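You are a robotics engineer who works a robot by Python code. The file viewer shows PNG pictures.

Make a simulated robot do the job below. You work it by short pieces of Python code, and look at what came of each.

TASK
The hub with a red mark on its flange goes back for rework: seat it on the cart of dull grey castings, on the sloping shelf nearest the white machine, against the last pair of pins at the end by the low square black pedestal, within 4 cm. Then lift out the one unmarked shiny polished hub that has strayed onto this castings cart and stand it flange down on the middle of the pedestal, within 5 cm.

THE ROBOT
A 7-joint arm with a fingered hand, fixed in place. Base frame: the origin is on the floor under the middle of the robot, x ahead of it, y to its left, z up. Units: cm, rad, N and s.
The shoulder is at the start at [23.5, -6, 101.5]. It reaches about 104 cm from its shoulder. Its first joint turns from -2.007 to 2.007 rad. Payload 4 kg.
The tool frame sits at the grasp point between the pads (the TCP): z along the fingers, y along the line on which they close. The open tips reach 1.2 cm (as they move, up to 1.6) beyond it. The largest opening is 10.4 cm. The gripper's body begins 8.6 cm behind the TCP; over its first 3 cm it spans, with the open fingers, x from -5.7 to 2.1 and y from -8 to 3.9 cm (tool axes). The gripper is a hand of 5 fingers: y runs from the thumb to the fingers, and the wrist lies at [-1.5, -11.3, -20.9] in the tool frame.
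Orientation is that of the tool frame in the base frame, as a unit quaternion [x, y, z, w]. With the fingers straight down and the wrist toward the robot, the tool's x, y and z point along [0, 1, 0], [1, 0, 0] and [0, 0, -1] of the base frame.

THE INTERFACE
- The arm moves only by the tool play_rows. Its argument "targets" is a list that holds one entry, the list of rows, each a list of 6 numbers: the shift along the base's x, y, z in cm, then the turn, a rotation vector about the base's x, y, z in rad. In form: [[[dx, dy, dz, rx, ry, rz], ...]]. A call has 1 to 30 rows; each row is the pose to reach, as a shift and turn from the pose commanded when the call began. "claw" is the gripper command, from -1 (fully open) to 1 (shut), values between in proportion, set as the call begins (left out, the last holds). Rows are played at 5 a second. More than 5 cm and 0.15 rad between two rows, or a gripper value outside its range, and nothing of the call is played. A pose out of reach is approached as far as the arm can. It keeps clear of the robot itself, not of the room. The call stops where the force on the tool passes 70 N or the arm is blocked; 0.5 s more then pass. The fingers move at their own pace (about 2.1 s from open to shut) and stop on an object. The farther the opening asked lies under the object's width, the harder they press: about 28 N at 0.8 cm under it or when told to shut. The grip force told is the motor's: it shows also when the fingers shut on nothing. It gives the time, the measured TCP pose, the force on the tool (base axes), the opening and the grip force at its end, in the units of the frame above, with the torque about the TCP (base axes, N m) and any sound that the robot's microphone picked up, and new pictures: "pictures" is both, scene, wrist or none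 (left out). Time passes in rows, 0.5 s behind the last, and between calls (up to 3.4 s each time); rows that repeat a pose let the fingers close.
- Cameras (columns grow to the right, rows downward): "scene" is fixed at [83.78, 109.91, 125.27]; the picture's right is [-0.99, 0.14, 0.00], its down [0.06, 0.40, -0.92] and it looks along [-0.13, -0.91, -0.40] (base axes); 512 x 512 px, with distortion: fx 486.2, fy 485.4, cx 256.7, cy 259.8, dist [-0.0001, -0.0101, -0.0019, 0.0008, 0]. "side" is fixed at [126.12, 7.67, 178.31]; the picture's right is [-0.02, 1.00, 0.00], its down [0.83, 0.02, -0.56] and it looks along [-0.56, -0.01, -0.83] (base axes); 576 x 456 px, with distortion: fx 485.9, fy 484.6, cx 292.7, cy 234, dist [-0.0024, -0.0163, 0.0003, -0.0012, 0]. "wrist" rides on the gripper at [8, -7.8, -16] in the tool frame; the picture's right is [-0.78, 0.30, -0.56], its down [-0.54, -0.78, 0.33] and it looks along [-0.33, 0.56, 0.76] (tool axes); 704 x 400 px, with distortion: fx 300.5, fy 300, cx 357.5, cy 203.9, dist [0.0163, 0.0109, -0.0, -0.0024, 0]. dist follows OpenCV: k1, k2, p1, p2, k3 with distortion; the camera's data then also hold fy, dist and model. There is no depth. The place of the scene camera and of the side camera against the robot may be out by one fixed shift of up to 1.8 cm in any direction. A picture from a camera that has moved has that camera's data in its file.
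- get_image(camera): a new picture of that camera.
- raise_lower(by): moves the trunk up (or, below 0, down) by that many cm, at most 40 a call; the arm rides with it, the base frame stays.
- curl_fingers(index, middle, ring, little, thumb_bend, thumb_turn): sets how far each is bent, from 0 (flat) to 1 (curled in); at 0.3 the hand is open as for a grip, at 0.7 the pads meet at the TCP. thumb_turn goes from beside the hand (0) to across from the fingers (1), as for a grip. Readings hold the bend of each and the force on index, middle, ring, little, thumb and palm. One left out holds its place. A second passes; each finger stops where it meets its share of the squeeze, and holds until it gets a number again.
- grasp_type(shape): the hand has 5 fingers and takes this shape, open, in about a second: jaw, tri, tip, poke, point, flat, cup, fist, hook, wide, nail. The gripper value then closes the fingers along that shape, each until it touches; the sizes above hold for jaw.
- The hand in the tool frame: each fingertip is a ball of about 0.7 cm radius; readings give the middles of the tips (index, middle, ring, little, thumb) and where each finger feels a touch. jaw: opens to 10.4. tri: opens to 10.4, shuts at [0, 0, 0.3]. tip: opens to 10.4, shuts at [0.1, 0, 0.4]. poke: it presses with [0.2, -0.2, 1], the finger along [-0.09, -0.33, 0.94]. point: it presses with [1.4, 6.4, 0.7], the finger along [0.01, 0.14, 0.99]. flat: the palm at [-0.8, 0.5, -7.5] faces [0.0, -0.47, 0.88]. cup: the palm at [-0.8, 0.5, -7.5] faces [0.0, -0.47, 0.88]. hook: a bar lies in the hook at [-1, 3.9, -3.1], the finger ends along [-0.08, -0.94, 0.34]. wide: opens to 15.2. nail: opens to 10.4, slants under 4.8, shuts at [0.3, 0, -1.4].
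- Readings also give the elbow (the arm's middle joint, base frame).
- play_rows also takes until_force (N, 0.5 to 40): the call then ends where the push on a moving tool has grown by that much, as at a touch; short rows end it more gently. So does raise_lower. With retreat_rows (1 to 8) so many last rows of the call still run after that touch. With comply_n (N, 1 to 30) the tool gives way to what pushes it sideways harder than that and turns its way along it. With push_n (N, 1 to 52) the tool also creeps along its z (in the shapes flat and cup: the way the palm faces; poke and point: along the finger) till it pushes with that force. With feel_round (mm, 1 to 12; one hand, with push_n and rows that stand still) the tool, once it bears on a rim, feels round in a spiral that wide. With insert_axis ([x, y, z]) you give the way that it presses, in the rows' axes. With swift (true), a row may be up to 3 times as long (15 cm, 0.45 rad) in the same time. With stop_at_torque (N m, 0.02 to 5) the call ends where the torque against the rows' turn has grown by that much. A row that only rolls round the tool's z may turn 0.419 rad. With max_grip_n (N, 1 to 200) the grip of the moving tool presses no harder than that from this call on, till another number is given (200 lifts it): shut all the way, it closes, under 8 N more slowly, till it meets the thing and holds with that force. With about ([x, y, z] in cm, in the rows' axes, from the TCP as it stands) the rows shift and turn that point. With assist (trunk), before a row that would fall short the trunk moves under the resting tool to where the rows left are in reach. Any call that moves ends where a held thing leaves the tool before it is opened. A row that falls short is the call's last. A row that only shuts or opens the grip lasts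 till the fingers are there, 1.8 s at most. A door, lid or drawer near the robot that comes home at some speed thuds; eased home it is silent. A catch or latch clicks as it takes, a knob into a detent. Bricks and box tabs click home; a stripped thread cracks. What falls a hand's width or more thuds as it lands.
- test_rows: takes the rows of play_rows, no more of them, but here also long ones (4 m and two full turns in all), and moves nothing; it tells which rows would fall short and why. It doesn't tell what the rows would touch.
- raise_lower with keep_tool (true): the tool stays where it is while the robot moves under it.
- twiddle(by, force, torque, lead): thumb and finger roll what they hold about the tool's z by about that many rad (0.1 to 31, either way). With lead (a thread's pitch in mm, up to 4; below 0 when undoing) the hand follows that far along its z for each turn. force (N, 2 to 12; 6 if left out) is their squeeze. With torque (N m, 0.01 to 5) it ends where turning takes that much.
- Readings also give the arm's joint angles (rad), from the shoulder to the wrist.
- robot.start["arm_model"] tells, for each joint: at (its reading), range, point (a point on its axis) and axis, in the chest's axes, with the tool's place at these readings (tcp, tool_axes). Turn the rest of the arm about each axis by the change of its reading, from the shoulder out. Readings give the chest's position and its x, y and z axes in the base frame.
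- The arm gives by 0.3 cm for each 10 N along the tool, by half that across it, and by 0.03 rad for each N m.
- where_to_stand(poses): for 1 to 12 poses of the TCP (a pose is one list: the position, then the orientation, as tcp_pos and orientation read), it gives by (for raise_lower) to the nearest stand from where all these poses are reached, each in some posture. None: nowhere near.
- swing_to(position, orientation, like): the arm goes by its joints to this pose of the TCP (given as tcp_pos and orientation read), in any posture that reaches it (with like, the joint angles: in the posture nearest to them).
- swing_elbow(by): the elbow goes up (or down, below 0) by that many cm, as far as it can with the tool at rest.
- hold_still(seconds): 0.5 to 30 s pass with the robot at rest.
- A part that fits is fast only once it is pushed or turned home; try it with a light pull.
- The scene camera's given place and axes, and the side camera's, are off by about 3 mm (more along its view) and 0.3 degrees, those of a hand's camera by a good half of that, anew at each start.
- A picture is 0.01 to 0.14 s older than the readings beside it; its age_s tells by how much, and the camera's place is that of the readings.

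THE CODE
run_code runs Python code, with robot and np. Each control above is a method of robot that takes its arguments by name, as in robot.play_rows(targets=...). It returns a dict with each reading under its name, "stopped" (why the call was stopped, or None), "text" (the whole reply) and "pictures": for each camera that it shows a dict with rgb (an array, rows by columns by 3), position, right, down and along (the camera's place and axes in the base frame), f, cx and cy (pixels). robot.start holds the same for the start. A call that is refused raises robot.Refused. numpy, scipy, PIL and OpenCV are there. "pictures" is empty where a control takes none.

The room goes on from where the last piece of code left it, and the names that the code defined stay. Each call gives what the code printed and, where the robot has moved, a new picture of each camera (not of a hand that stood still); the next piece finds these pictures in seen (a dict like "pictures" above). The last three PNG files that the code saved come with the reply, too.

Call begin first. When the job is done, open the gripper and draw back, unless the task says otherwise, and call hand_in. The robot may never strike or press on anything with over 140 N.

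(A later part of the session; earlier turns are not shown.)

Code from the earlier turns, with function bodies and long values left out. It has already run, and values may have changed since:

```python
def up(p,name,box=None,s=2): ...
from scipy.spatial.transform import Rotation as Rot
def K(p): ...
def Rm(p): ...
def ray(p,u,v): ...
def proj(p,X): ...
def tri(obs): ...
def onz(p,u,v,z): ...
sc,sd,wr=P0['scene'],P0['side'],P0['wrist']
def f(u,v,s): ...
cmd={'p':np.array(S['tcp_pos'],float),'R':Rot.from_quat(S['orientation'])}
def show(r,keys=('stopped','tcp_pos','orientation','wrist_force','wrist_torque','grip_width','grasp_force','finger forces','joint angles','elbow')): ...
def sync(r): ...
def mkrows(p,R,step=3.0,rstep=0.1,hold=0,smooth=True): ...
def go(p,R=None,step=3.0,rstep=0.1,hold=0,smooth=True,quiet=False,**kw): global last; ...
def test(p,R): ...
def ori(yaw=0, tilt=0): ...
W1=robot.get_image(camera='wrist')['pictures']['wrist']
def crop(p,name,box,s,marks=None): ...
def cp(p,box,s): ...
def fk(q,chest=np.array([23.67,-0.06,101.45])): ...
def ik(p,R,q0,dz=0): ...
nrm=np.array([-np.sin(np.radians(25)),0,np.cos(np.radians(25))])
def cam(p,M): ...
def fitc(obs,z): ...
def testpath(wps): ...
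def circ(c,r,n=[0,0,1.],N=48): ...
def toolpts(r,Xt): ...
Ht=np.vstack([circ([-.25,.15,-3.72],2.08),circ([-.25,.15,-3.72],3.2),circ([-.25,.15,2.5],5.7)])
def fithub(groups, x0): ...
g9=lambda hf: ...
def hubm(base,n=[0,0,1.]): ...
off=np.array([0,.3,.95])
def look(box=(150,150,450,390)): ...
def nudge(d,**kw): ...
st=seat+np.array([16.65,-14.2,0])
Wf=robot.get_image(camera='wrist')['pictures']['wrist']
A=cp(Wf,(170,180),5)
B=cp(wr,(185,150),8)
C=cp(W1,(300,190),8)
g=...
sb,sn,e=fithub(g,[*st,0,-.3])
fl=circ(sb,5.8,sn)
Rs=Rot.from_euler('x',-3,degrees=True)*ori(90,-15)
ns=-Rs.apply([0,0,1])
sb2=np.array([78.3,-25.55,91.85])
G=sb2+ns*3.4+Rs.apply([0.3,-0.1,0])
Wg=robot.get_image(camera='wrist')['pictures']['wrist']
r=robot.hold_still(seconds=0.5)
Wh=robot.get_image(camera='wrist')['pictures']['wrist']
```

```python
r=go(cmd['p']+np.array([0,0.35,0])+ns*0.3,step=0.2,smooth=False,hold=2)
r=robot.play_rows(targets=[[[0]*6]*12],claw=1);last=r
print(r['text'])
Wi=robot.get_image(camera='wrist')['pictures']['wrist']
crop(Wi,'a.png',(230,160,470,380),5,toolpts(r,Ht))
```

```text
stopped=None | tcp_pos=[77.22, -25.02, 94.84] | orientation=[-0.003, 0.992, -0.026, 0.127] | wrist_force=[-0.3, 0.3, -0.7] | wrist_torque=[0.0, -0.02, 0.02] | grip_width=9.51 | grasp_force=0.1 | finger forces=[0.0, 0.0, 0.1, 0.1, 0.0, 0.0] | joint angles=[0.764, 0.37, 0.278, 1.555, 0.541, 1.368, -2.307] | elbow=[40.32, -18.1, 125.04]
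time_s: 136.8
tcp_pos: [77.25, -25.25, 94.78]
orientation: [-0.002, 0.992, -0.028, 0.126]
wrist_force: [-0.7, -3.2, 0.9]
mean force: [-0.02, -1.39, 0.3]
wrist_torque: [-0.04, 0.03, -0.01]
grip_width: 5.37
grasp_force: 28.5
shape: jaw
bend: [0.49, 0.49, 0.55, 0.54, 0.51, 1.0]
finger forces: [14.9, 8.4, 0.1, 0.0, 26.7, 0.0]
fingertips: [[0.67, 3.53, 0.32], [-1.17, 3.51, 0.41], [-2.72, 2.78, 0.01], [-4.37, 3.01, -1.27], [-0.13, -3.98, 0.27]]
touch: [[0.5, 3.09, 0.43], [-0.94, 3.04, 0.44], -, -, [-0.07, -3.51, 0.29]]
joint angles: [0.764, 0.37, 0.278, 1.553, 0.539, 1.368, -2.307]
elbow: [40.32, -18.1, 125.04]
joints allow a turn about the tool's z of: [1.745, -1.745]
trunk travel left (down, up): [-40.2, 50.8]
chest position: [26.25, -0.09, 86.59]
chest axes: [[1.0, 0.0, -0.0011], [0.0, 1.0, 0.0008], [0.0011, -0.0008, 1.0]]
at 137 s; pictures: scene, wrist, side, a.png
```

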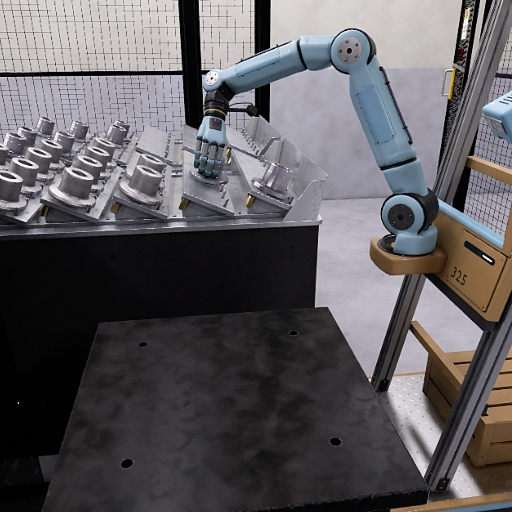

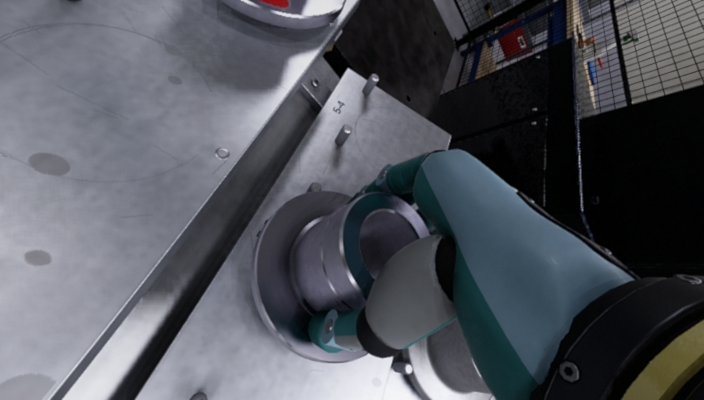

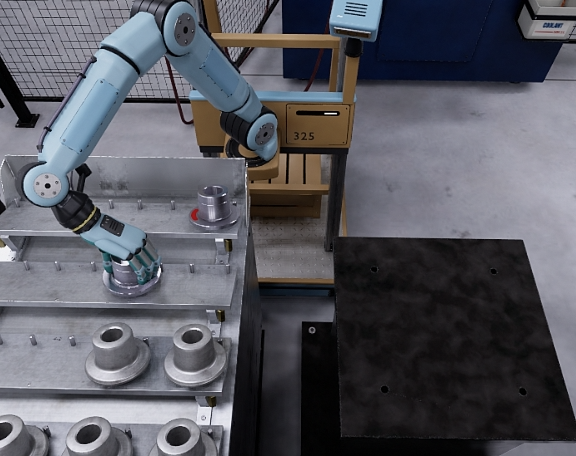

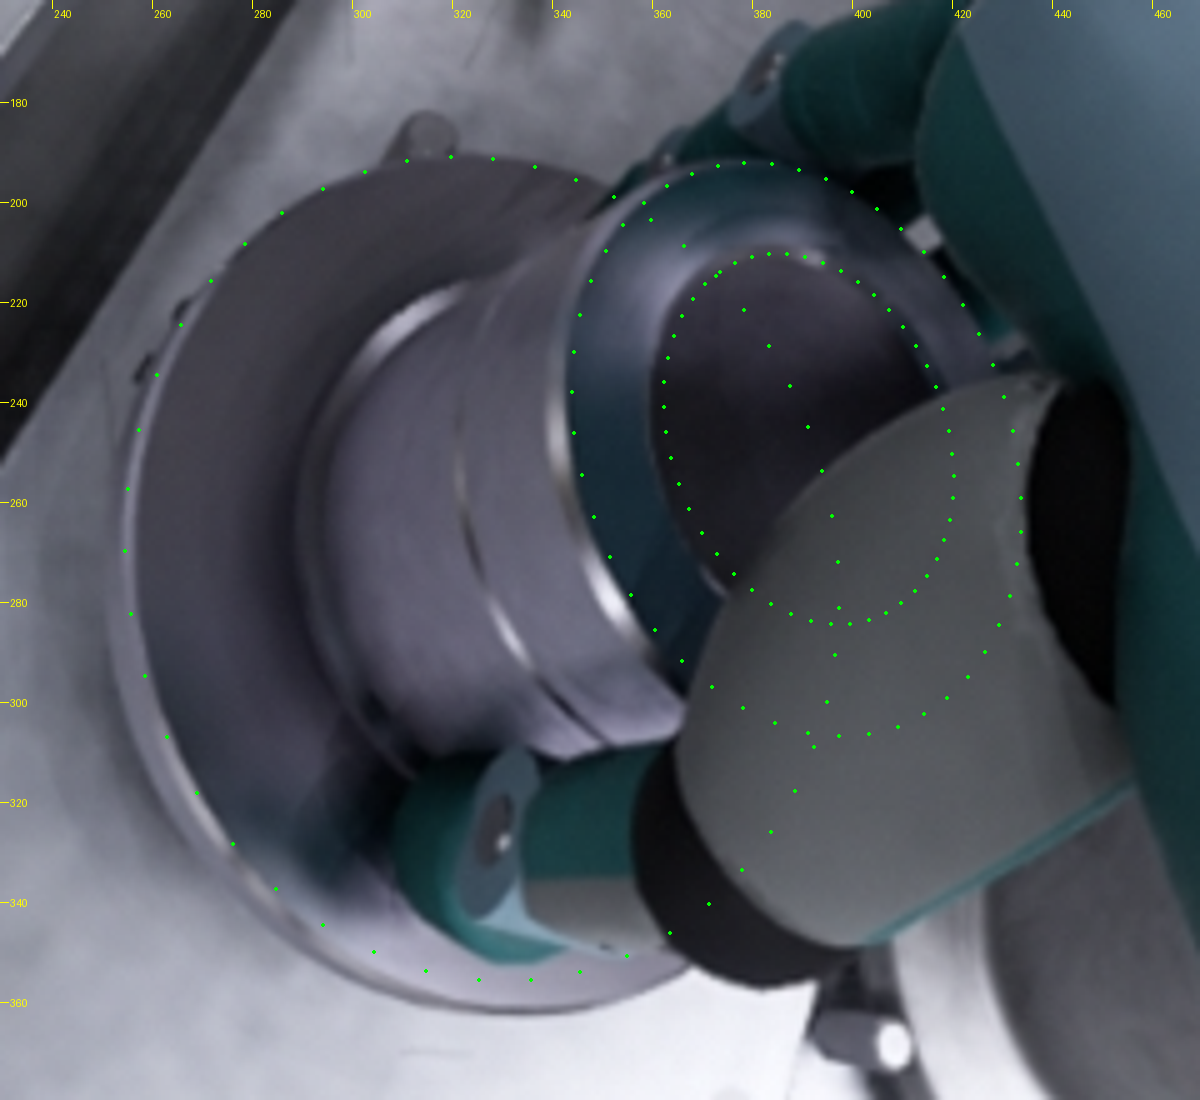

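```python
r=go(cmd['p']+ns*2.5,step=0.35,hold=2)
r=robot.hold_still(seconds=1);print(r['text'])
Wj=robot.get_image(camera='wrist')['pictures']['wrist']
crop(Wj,'a.png',(230,160,470,380),5,toolpts(r,Ht))
crop(robot.get_image(camera='scene')['pictures']['scene'],'b.png',(165,120,255,205),11)
```

```text
stopped=None | tcp_pos=[76.54, -25.08, 97.12] | orientation=[-0.003, 0.992, -0.027, 0.126] | wrist_force=[0.9, 1.4, -17.3] | wrist_torque=[0.03, -0.05, -0.03] | grip_width=5.09 | grasp_force=27.9 | finger forces=[17.3, 8.4, 0.4, 0.0, 25.0, 0.0] | joint angles=[0.771, 0.342, 0.278, 1.531, 0.543, 1.417, -2.286] | elbow=[39.66, -17.56, 125.49]
time_s: 141.3
tcp_pos: [76.56, -25.06, 97.13]
orientation: [-0.003, 0.992, -0.027, 0.126]
wrist_force: [0.0, 0.1, -17.9]
mean force: [-0.39, 0.31, -17.4]
wrist_torque: [-0.01, -0.03, 0.0]
grip_width: 5.09
grasp_force: 28.8
shape: jaw
bend: [0.47, 0.49, 0.56, 0.54, 0.53, 0.99]
finger forces: [17.2, 8.3, 0.5, 0.0, 24.9, 0.0]
fingertips: [[0.7, 3.53, 0.4], [-1.17, 3.48, 0.39], [-2.79, 2.62, 0.03], [-4.37, 3.01, -1.27], [0.36, -3.76, 0.31]]
touch: [[0.73, 3.2, 0.42], [-1.06, 3.07, 0.41], [-2.37, 2.21, -0.05], -, [0.31, -3.45, 0.33]]
joint angles: [0.771, 0.342, 0.279, 1.531, 0.543, 1.417, -2.286]
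elbow: [39.66, -17.56, 125.49]
trunk travel left (down, up): [-40.2, 50.8]
chest position: [26.3, -0.09, 86.57]
chest axes: [[1.0, 0.0, -0.0017], [0.0, 1.0, 0.0009], [0.0017, -0.0009, 1.0]]
at 141 s; pictures: scene, wrist, side, a.png, b.png
```

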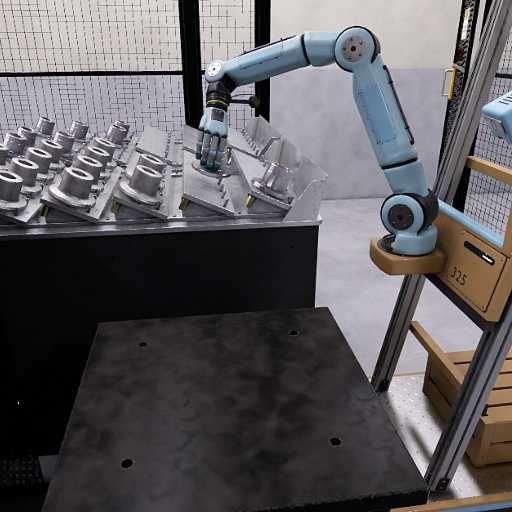

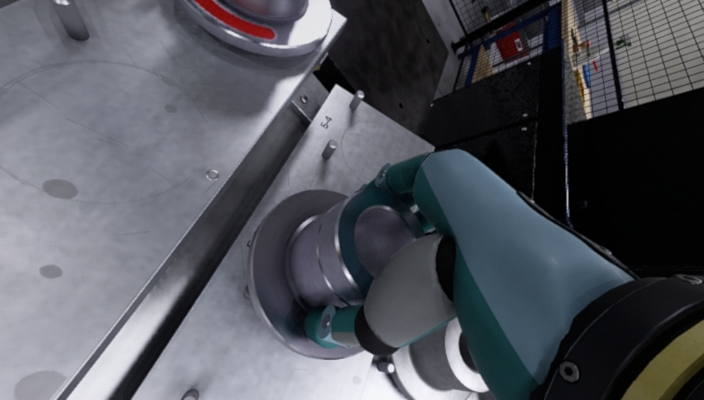

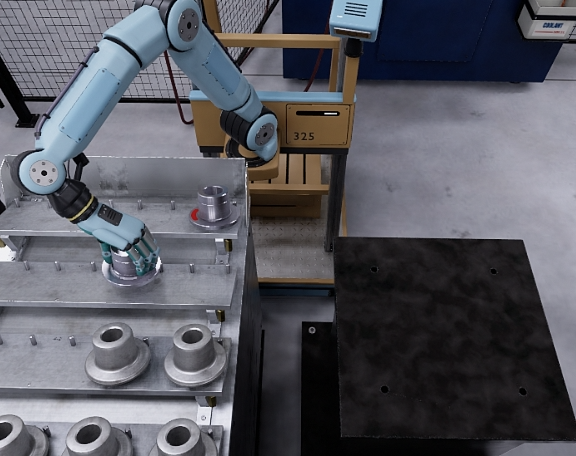

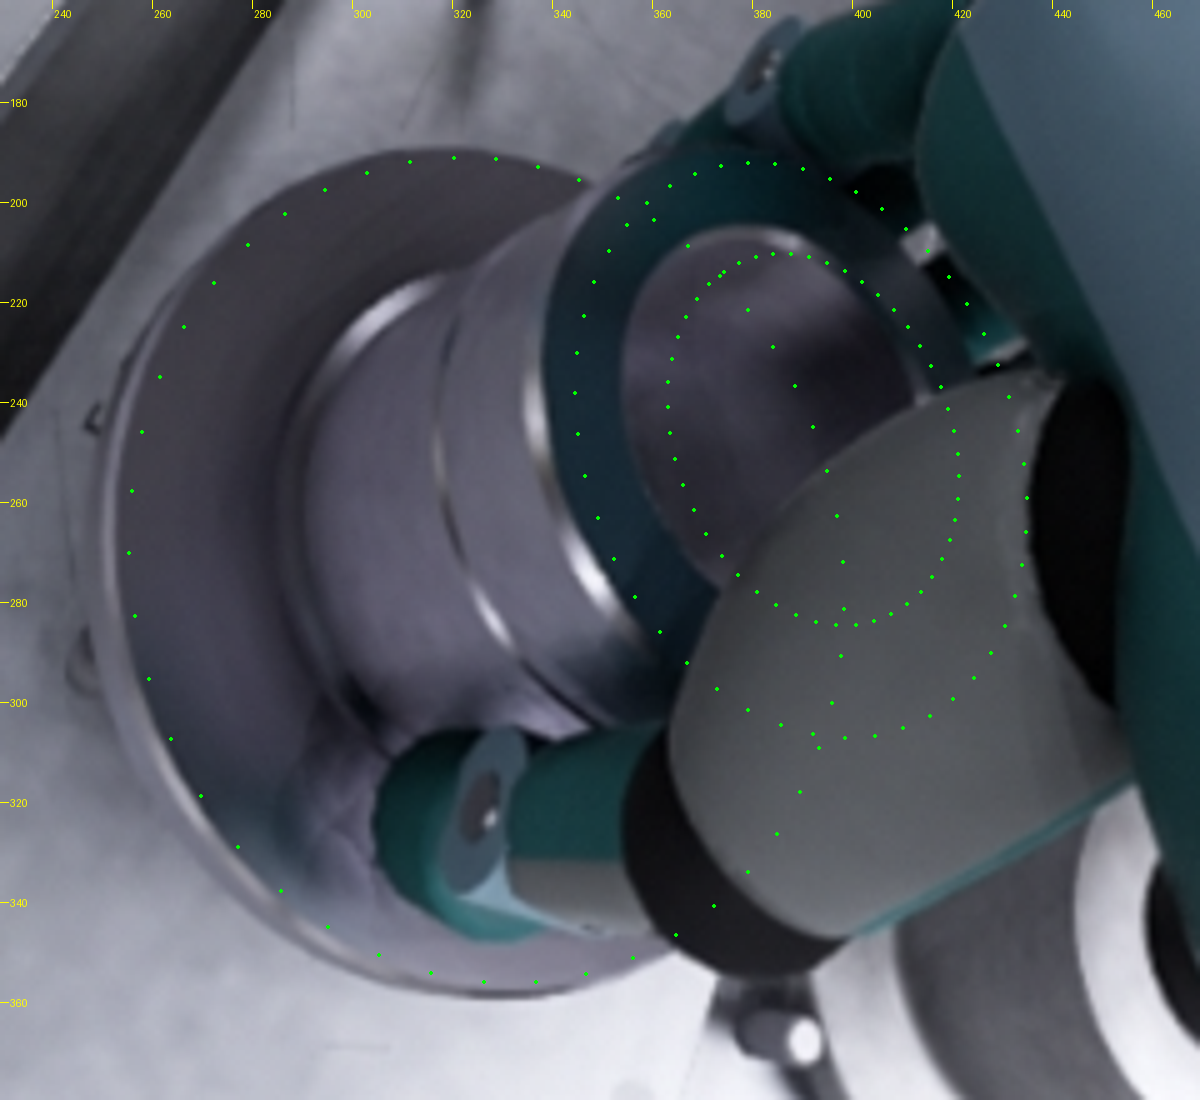

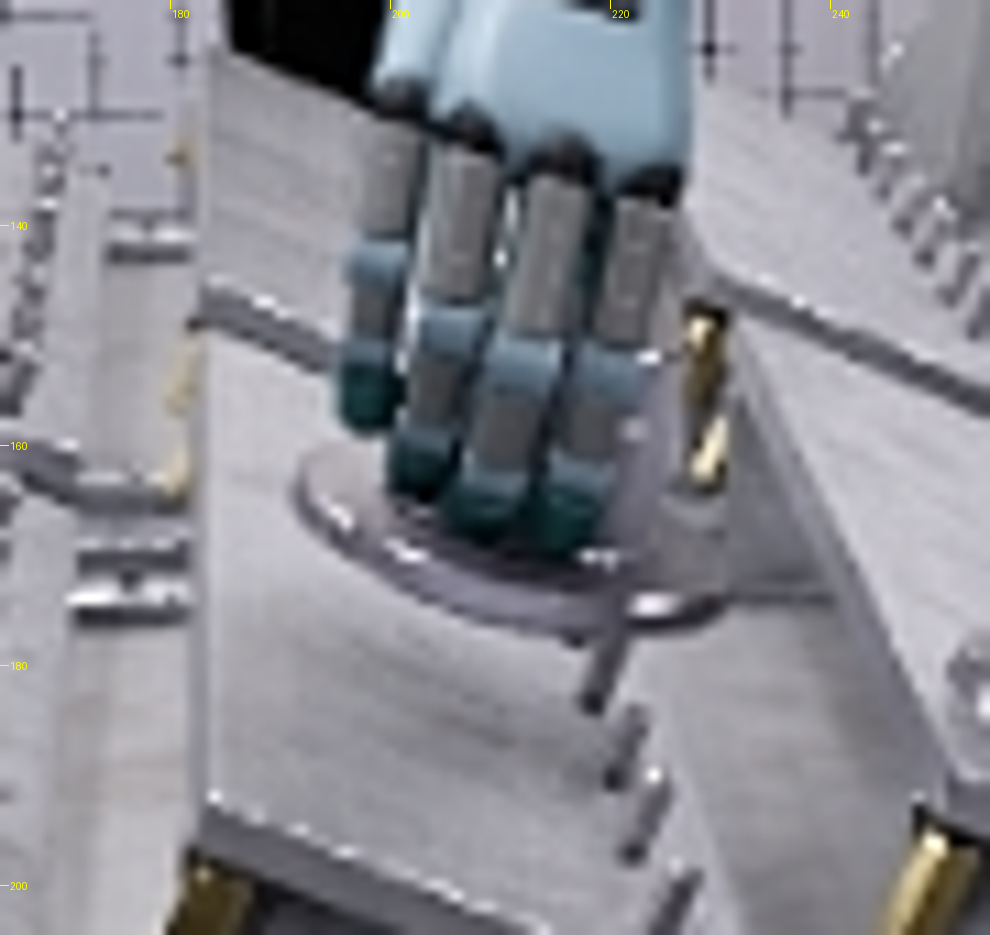

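```python
r=go([76.5,-25,101],Rot.from_euler('x',-1.5,degrees=True)*ori(90,-7),step=0.6,rstep=0.03)
r=go([77,-24,107],ori(90,0),step=0.9,rstep=0.03,hold=2)
print(r['touch'])
Wk=robot.get_image(camera='wrist')['pictures']['wrist']
crop(Wk,'a.png',(230,160,470,380),5,toolpts(r,Ht))
testpath([([77,10,107],ori(90)),([78.8,42,104],ori(90)),([78.8,42,76],ori(90))])
```

```text
stopped=None | tcp_pos=[76.55, -24.98, 100.58] | orientation=[0.0, 0.998, -0.013, 0.058] | wrist_force=[0.7, 0.0, -17.0] | wrist_torque=[-0.01, -0.03, -0.03] | grip_width=5.09 | grasp_force=27.4 | finger forces=[17.0, 8.6, 0.6, 0.1, 25.2, 0.1] | joint angles=[0.73, 0.398, 0.272, 1.353, 0.489, 1.607, -2.112] | elbow=[42.14, -18.54, 124.49]
stopped=None | tcp_pos=[77.15, -24.09, 106.54] | orientation=[0.001, 1.0, -0.002, -0.002] | wrist_force=[-0.5, 0.4, -17.7] | wrist_torque=[0.0, -0.04, 0.0] | grip_width=5.14 | grasp_force=27.9 | finger forces=[16.9, 8.9, 0.7, 0.0, 25.5, 0.0] | joint angles=[0.674, 0.468, 0.279, 1.094, 0.473, 1.843, -1.902] | elbow=[44.66, -19.15, 122.8]
[[0.69, 3.22, 0.5], [-1.03, 3.06, 0.45], [-2.46, 2.3, -0.02], None, [0.17, -3.4, 0.38]]
every row is in reach
fingertips at the last pose, as now bent (base frame): [[78.2, 45.5, 75.0], [80.1, 45.4, 75.0], [81.7, 44.5, 75.4], [83.2, 44.9, 76.6], [78.7, 38.1, 75.1]]
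at 146 s; pictures: scene, wrist, side, a.png
```

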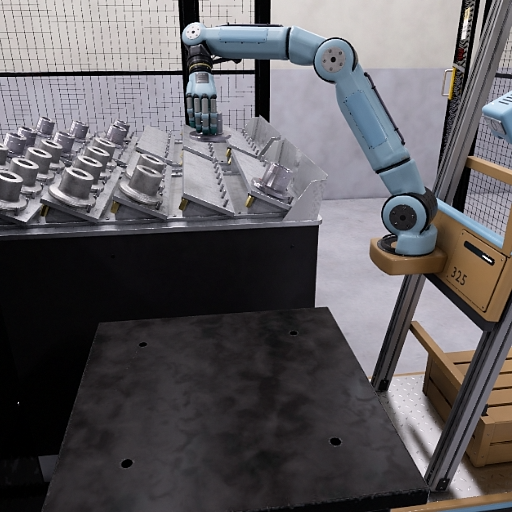

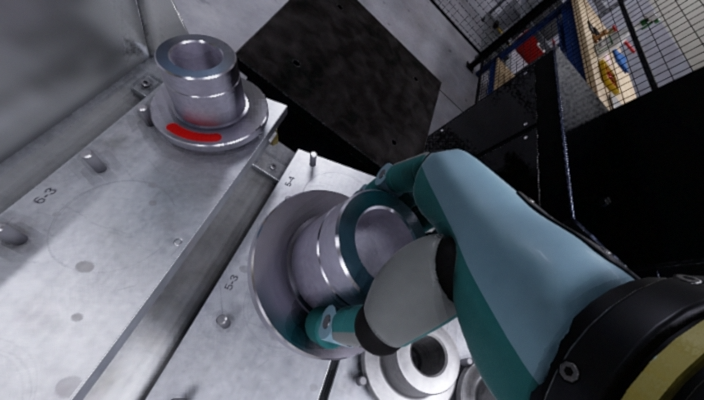

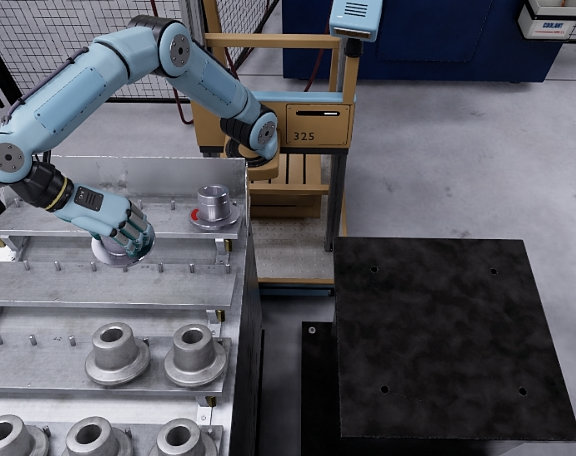

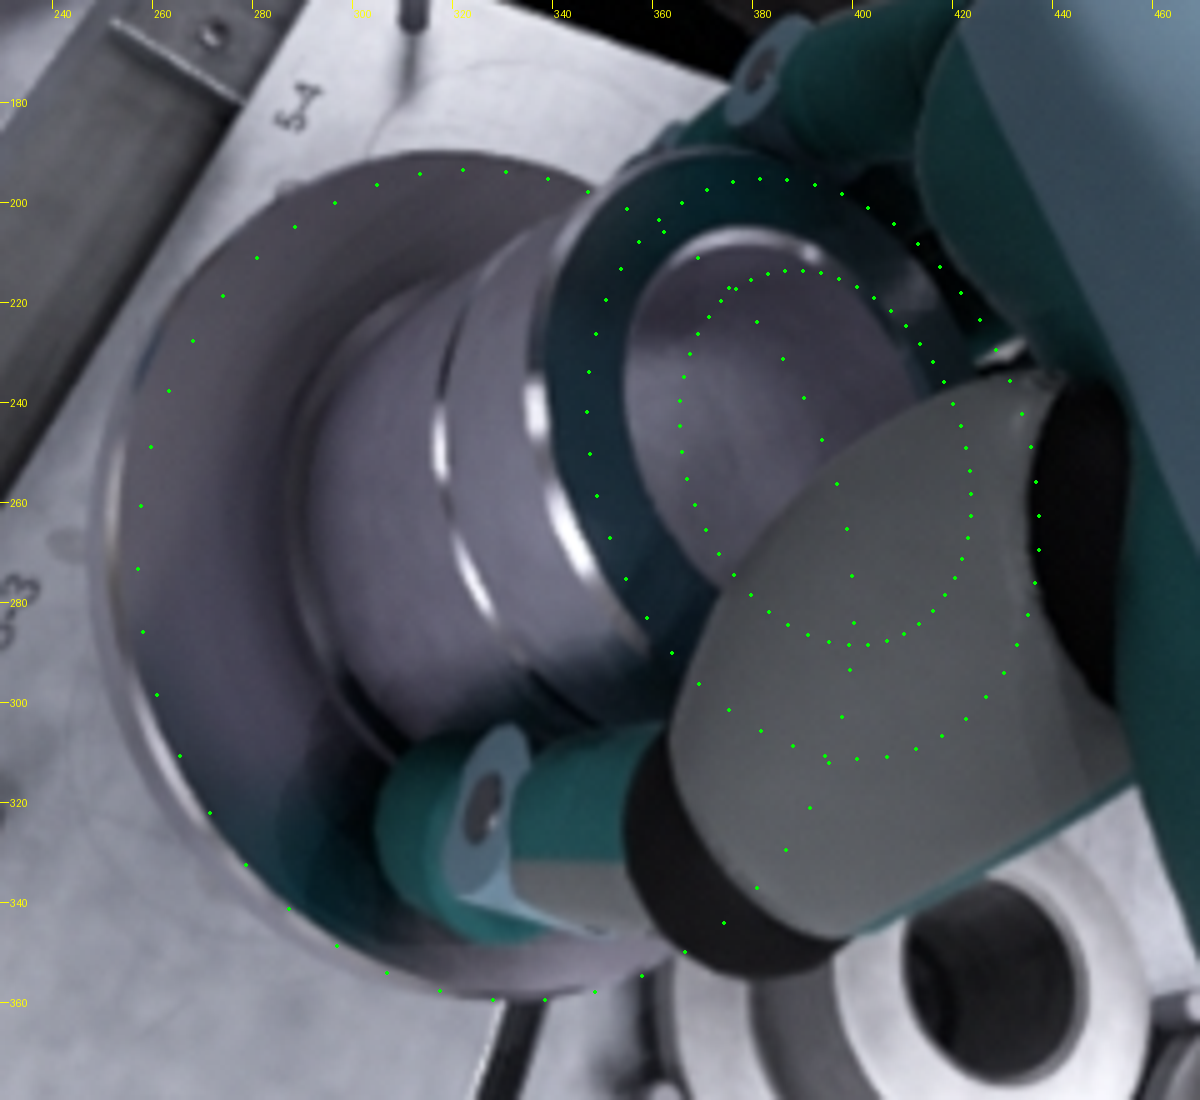

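```python
r=go([77,14,107],ori(90),step=1.5)
r=go([79,42.2,100],ori(90),step=1.5)
r=go([79,42.2,80],ori(90),step=1.3,hold=2)
print(r['touch'])
Wl=robot.get_image(camera='wrist')['pictures']['wrist']
crop(Wl,'a.png',(230,160,470,380),5,toolpts(r,Ht))
crop(robot.get_image(camera='scene')['pictures']['scene'],'b.png',(160,290,290,430),7)
```

```text
stopped=None | tcp_pos=[76.98, 13.86, 106.32] | orientation=[0.001, 1.0, -0.003, -0.004] | wrist_force=[-0.2, 0.2, -17.0] | wrist_torque=[0.03, 0.0, -0.01] | grip_width=5.08 | grasp_force=28.0 | finger forces=[16.7, 8.9, 0.8, 0.1, 25.3, 0.0] | joint angles=[0.188, 0.293, 0.473, 1.381, 0.497, 1.351, -1.384] | elbow=[41.99, -7.41, 126.48]
stopped=None | tcp_pos=[79.09, 42.05, 99.64] | orientation=[0.001, 1.0, -0.003, -0.004] | wrist_force=[-0.6, 0.0, -18.3] | wrist_torque=[0.01, -0.02, 0.0] | grip_width=5.08 | grasp_force=27.9 | finger forces=[16.7, 9.0, 0.8, 0.0, 25.0, 0.0] | joint angles=[-0.363, 0.651, 0.468, 1.011, 0.23, 1.122, -0.939] | elbow=[52.48, 5.86, 118.68]
stopped=None | tcp_pos=[78.94, 42.14, 79.42] | orientation=[0.0, 1.0, -0.003, -0.003] | wrist_force=[-0.2, 0.2, -17.6] | wrist_torque=[0.04, -0.03, 0.03] | grip_width=5.08 | grasp_force=28.3 | finger forces=[16.9, 8.8, 0.7, 0.0, 24.9, 0.0] | joint angles=[-0.297, 0.773, 0.501, 1.374, 0.276, 0.696, -1.145] | elbow=[56.49, 5.09, 114.53]
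[[0.73, 3.23, 0.4], [-0.93, 3.11, 0.35], [-2.4, 2.28, 0.03], None, [0.19, -3.45, 0.19]]
at 163 s; pictures: scene, wrist, side, a.png, b.png
```

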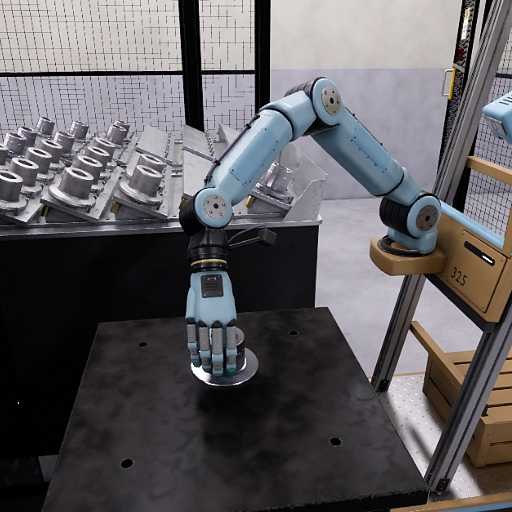

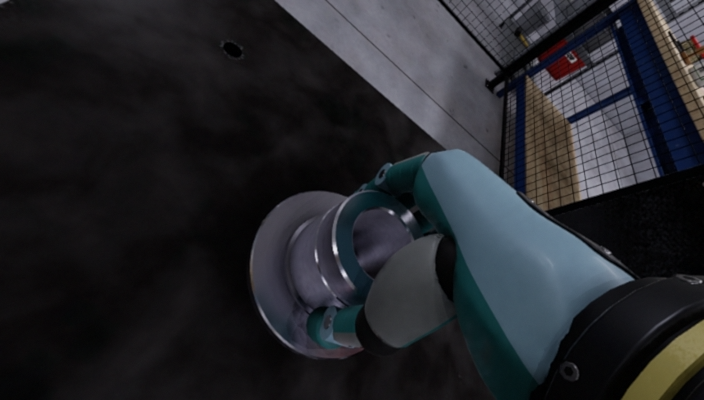

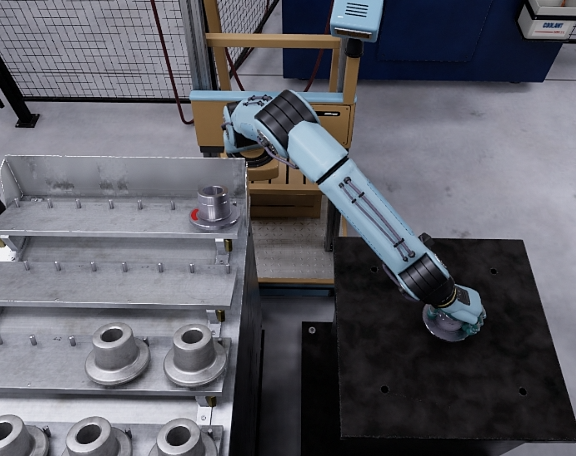

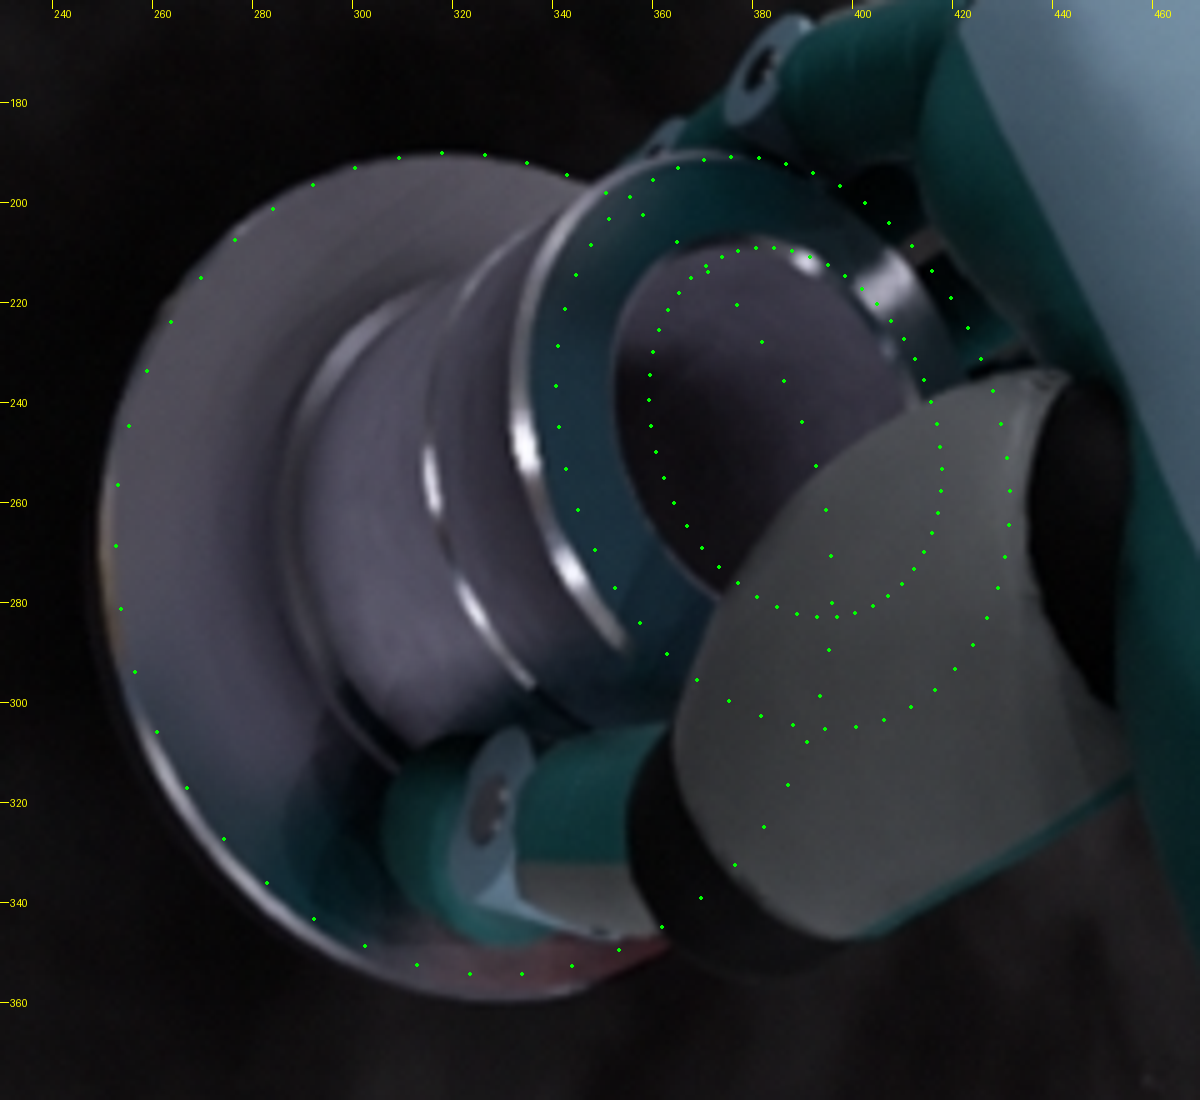

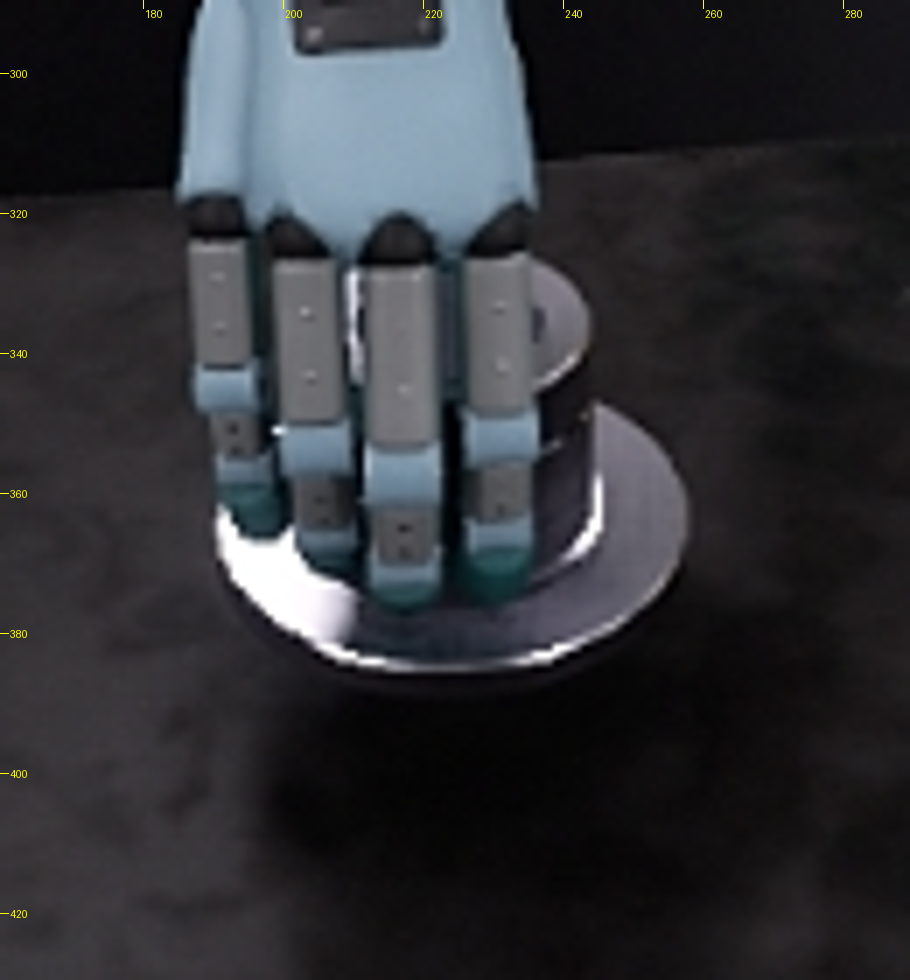

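```python
r=go([79.1,42.25,76.0],ori(90),step=0.3,smooth=False,until_force=8)
for i in range(6):
    F=nudge([0,0,-0.15])
    if F[2]>-2.5: break
```

```text
STOP time_s: 166.2
tcp_pos: [79.1, 42.21, 76.39]
orientation: [-0.001, 1.0, 0.003, -0.004]
wrist_force: [-0.5, -0.2, -13.7]
wrist_torque: [0.14, 0.04, -0.02]
grip_width: 5.11
grasp_force: 28.0
shape: jaw
bend: [0.47, 0.49, 0.56, 0.54, 0.53, 0.99]
finger forces: [16.9, 9.1, 0.6, 0.1, 25.7, 0.0]
fingertips: [[0.7, 3.53, 0.4], [-1.17, 3.48, 0.39], [-2.79, 2.62, 0.03], [-4.37, 3.01, -1.27], [0.13, -3.85, 0.31]]
touch: [[0.75, 3.19, 0.45], [-0.96, 3.06, 0.43], [-2.38, 2.22, -0.01], -, [0.19, -3.41, 0.3]]
joint angles: [-0.283, 0.817, 0.518, 1.396, 0.278, 0.639, -1.178]
elbow: [57.62, 5.08, 113.26]
joints allow a turn about the tool's z of: [3.142, -1.222]
trunk travel left (down, up): [-40.2, 50.8]
chest position: [26.34, -0.0, 86.47]
chest axes: [[1.0, 0.0, -0.0017], [0.0, 1.0, -0.0007], [0.0017, 0.0007, 1.0]]
stopped in row 14: the force on the tool changed by as much as was asked; the commanded pose now lies on the row's line, as far along as the tool got
stopped=stopped in row 14: the force on the tool changed by as much as was asked; the commanded pose now lies on the row's line, as far along as the tool got | tcp_pos=[79.1, 42.21, 76.39] | orientation=[-0.001, 1.0, 0.003, -0.004] | wrist_force=[-0.5, -0.2, -13.7] | wrist_torque=[0.14, 0.04, -0.02] | grip_width=5.11 | grasp_force=28.0 | finger forces=[16.9, 9.1, 0.6, 0.1, 25.7, 0.0] | joint angles=[-0.283, 0.817, 0.518, 1.396, 0.278, 0.639, -1.178] | elbow=[57.62, 5.08, 113.26]
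[79.09, 42.18, 76.36] F [  0.62   0.61 -12.56] Fn -11.6 Fu -4.7 [0.24, 0.02, -0.01] [17.0, 9.4, 0.7, 0.0, 25.6, 0.0] None
[79.22, 42.16, 76.3] F [ 0.66  0.4  -9.63] Fn -9.0 Fu -3.5 [0.38, 0.0, -0.01] [17.0, 9.6, 0.7, 0.1, 25.7, 0.0] None
[79.22, 42.15, 76.28] F [ 0.93  1.35 -6.77] Fn -6.5 Fu -2.0 [0.41, 0.0, 0.01] [17.2, 9.7, 0.7, 0.0, 25.5, 0.0] None
[79.22, 42.15, 76.26] F [ 1.33  1.54 -3.4 ] Fn -3.6 Fu -0.2 [0.38, -0.02, 0.02] [17.4, 9.8, 0.8, 0.1, 25.3, 0.1] None
[79.21, 42.12, 76.14] F [1.78 1.49 2.19] Fn 1.2 Fu 2.5 [0.39, -0.01, -0.01] [17.5, 10.1, 0.8, 0.0, 25.5, 0.0] None
at 173 s; pictures: scene, wrist, side
```

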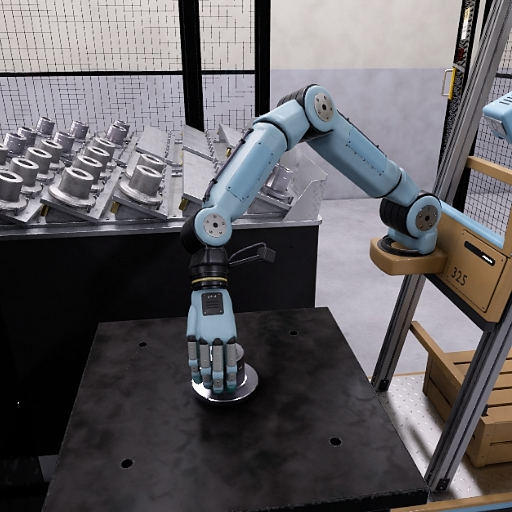

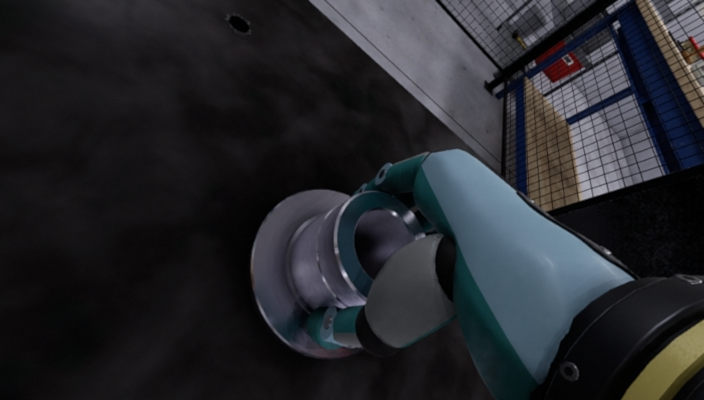

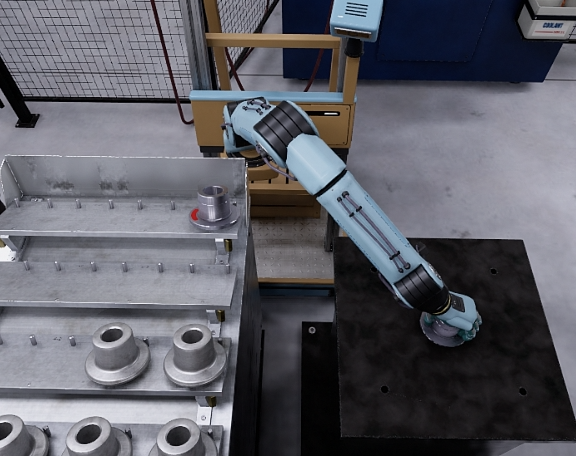

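```python
r=robot.play_rows(targets=[[[0]*6]*9],claw=-1);show(r);sync(r)
r=go(cmd['p']+[0,0,9],step=1,until_force=6)
r=go([77,38,110],ori(90),step=2.5,hold=1)
r=robot.hold_still(seconds=3);print(r['text'])
Wm=robot.get_image(camera='wrist')['pictures']['wrist']
Sm=robot.get_image(camera='scene')['pictures']['scene'];Dm=robot.get_image(camera='side')['pictures']['side']
crop(Wm,'a.png',(150,190,370,390),5,hubm([78.9,42.05,72.7]))
crop(Dm,'b.png',(320,225,576,456),4,np.vstack([hubm([79.28,42.03,71.75])]))
```

```text
stopped=None | tcp_pos=[79.2, 41.93, 76.23] | orientation=[0.001, 1.0, 0.001, -0.005] | wrist_force=[-0.5, 0.7, 0.1] | wrist_torque=[-0.05, 0.02, -0.05] | grip_width=10.31 | grasp_force=0.1 | finger forces=[0.0, 0.0, 0.1, 0.1, 0.0, 0.1] | joint angles=[-0.284, 0.819, 0.517, 1.395, 0.274, 0.641, -1.173] | elbow=[57.88, 4.87, 113.38]
stopped=None | tcp_pos=[79.32, 42.11, 84.59] | orientation=[0.001, 1.0, 0.0, -0.005] | wrist_force=[1.0, 0.0, -1.1] | wrist_torque=[0.01, -0.01, 0.02] | grip_width=10.31 | grasp_force=0.0 | finger forces=[0.1, 0.0, 0.0, 0.0, 0.0, 0.0] | joint angles=[-0.297, 0.731, 0.51, 1.309, 0.258, 0.789, -1.091] | elbow=[55.39, 4.86, 115.76]
stopped=None | tcp_pos=[77.02, 38.15, 109.3] | orientation=[0.002, 1.0, -0.003, -0.001] | wrist_force=[-0.8, 0.1, 0.3] | wrist_torque=[-0.01, -0.01, 0.0] | grip_width=10.31 | grasp_force=0.0 | finger forces=[0.0, 0.0, 0.0, 0.1, 0.0, 0.0] | joint angles=[-0.318, 0.567, 0.508, 0.895, 0.218, 1.311, -0.88] | elbow=[50.07, 3.89, 120.59]
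time_s: 188.5
tcp_pos: [77.03, 38.15, 109.3]
orientation: [0.001, 1.0, -0.002, -0.002]
wrist_force: [0.6, 0.8, -0.2]
mean force: [0.07, -0.1, 0.01]
wrist_torque: [0.0, 0.03, -0.03]
grip_width: 10.31
grasp_force: 0.1
shape: jaw
bend: [0.31, 0.3, 0.3, 0.3, 0.3, 0.97]
finger forces: [0.0, 0.0, 0.0, 0.0, 0.1, 0.0]
fingertips: [[0.58, 5.71, 0.33], [-1.13, 5.93, 0.34], [-2.84, 5.95, 0.02], [-4.27, 5.66, -1.87], [0.05, -5.99, 0.08]]
joint angles: [-0.318, 0.569, 0.508, 0.894, 0.218, 1.312, -0.88]
elbow: [50.25, 3.8, 120.62]
trunk travel left (down, up): [-40.2, 50.8]
chest position: [26.3, -0.03, 86.5]
chest axes: [[1.0, 0.0, -0.0012], [0.0, 1.0, -0.0003], [0.0012, 0.0003, 1.0]]
at 189 s; pictures: scene, wrist, side, a.png, b.png
```

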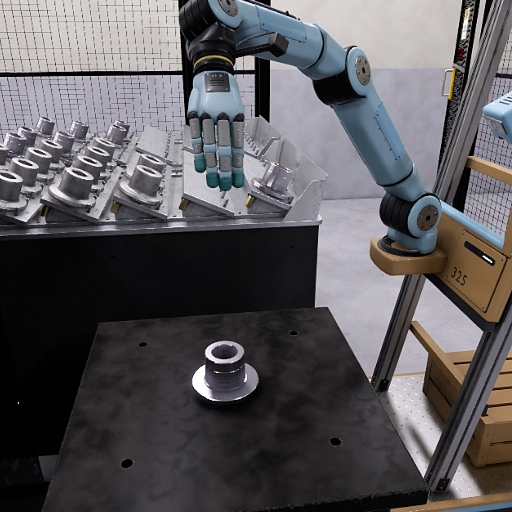

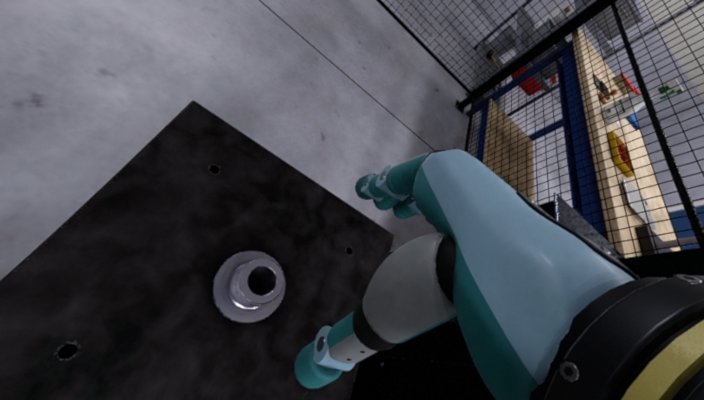

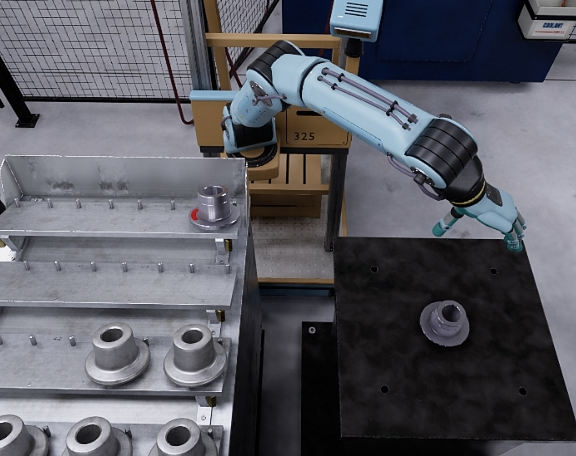

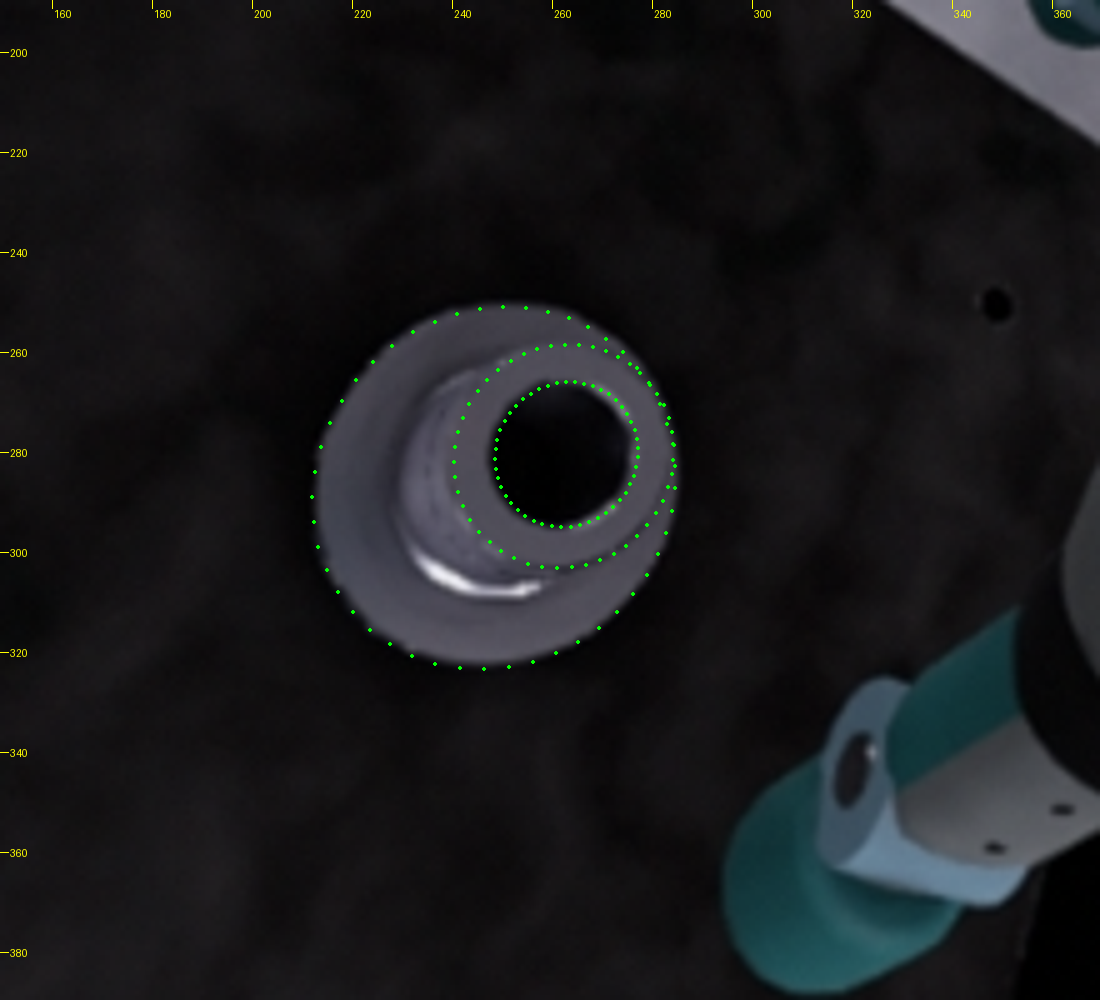

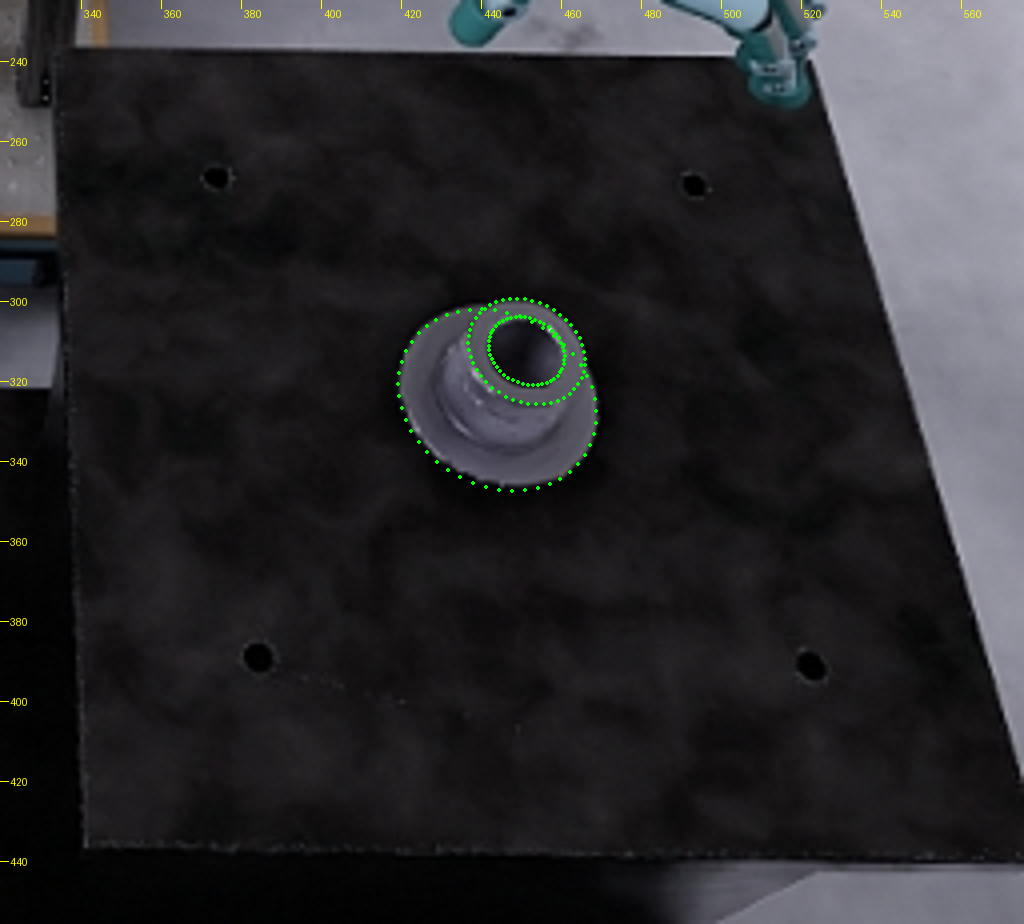

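```python
r=go([68,25,120],ori(60),step=2.5,hold=1)
r=robot.hold_still(seconds=4);show(r)
Sn=robot.get_image(camera='scene')['pictures']['scene'];Dn=robot.get_image(camera='side')['pictures']['side']
up(np.vstack([sc['rgb'][105:235,0:340],Sn['rgb'][105:235,0:340]]),'a.png',s=4)
up(np.hstack([sd['rgb'][150:456,0:260],Dn['rgb'][150:456,0:260]]),'b.png',s=2.6)
```

```text
stopped=None | tcp_pos=[67.94, 25.26, 119.31] | orientation=[0.26, 0.966, -0.001, -0.001] | wrist_force=[-0.3, -0.5, -0.3] | wrist_torque=[0.0, 0.02, -0.02] | grip_width=10.31 | grasp_force=0.0 | finger forces=[0.1, 0.0, 0.1, 0.0, 0.0, 0.1] | joint angles=[-0.141, 0.07, 0.401, 1.299, 0.29, 1.218, -0.532] | elbow=[32.74, -3.62, 128.72]
stopped=None | tcp_pos=[67.94, 25.26, 119.32] | orientation=[0.259, 0.966, -0.002, -0.001] | wrist_force=[0.4, 0.3, 0.1] | wrist_torque=[0.01, -0.01, -0.01] | grip_width=10.31 | grasp_force=0.0 | finger forces=[0.0, 0.1, 0.0, 0.0, 0.1, 0.1] | joint angles=[-0.141, 0.07, 0.401, 1.297, 0.288, 1.218, -0.532] | elbow=[32.74, -3.62, 128.72]
at 195 s; pictures: scene, wrist, side, a.png, b.png
```

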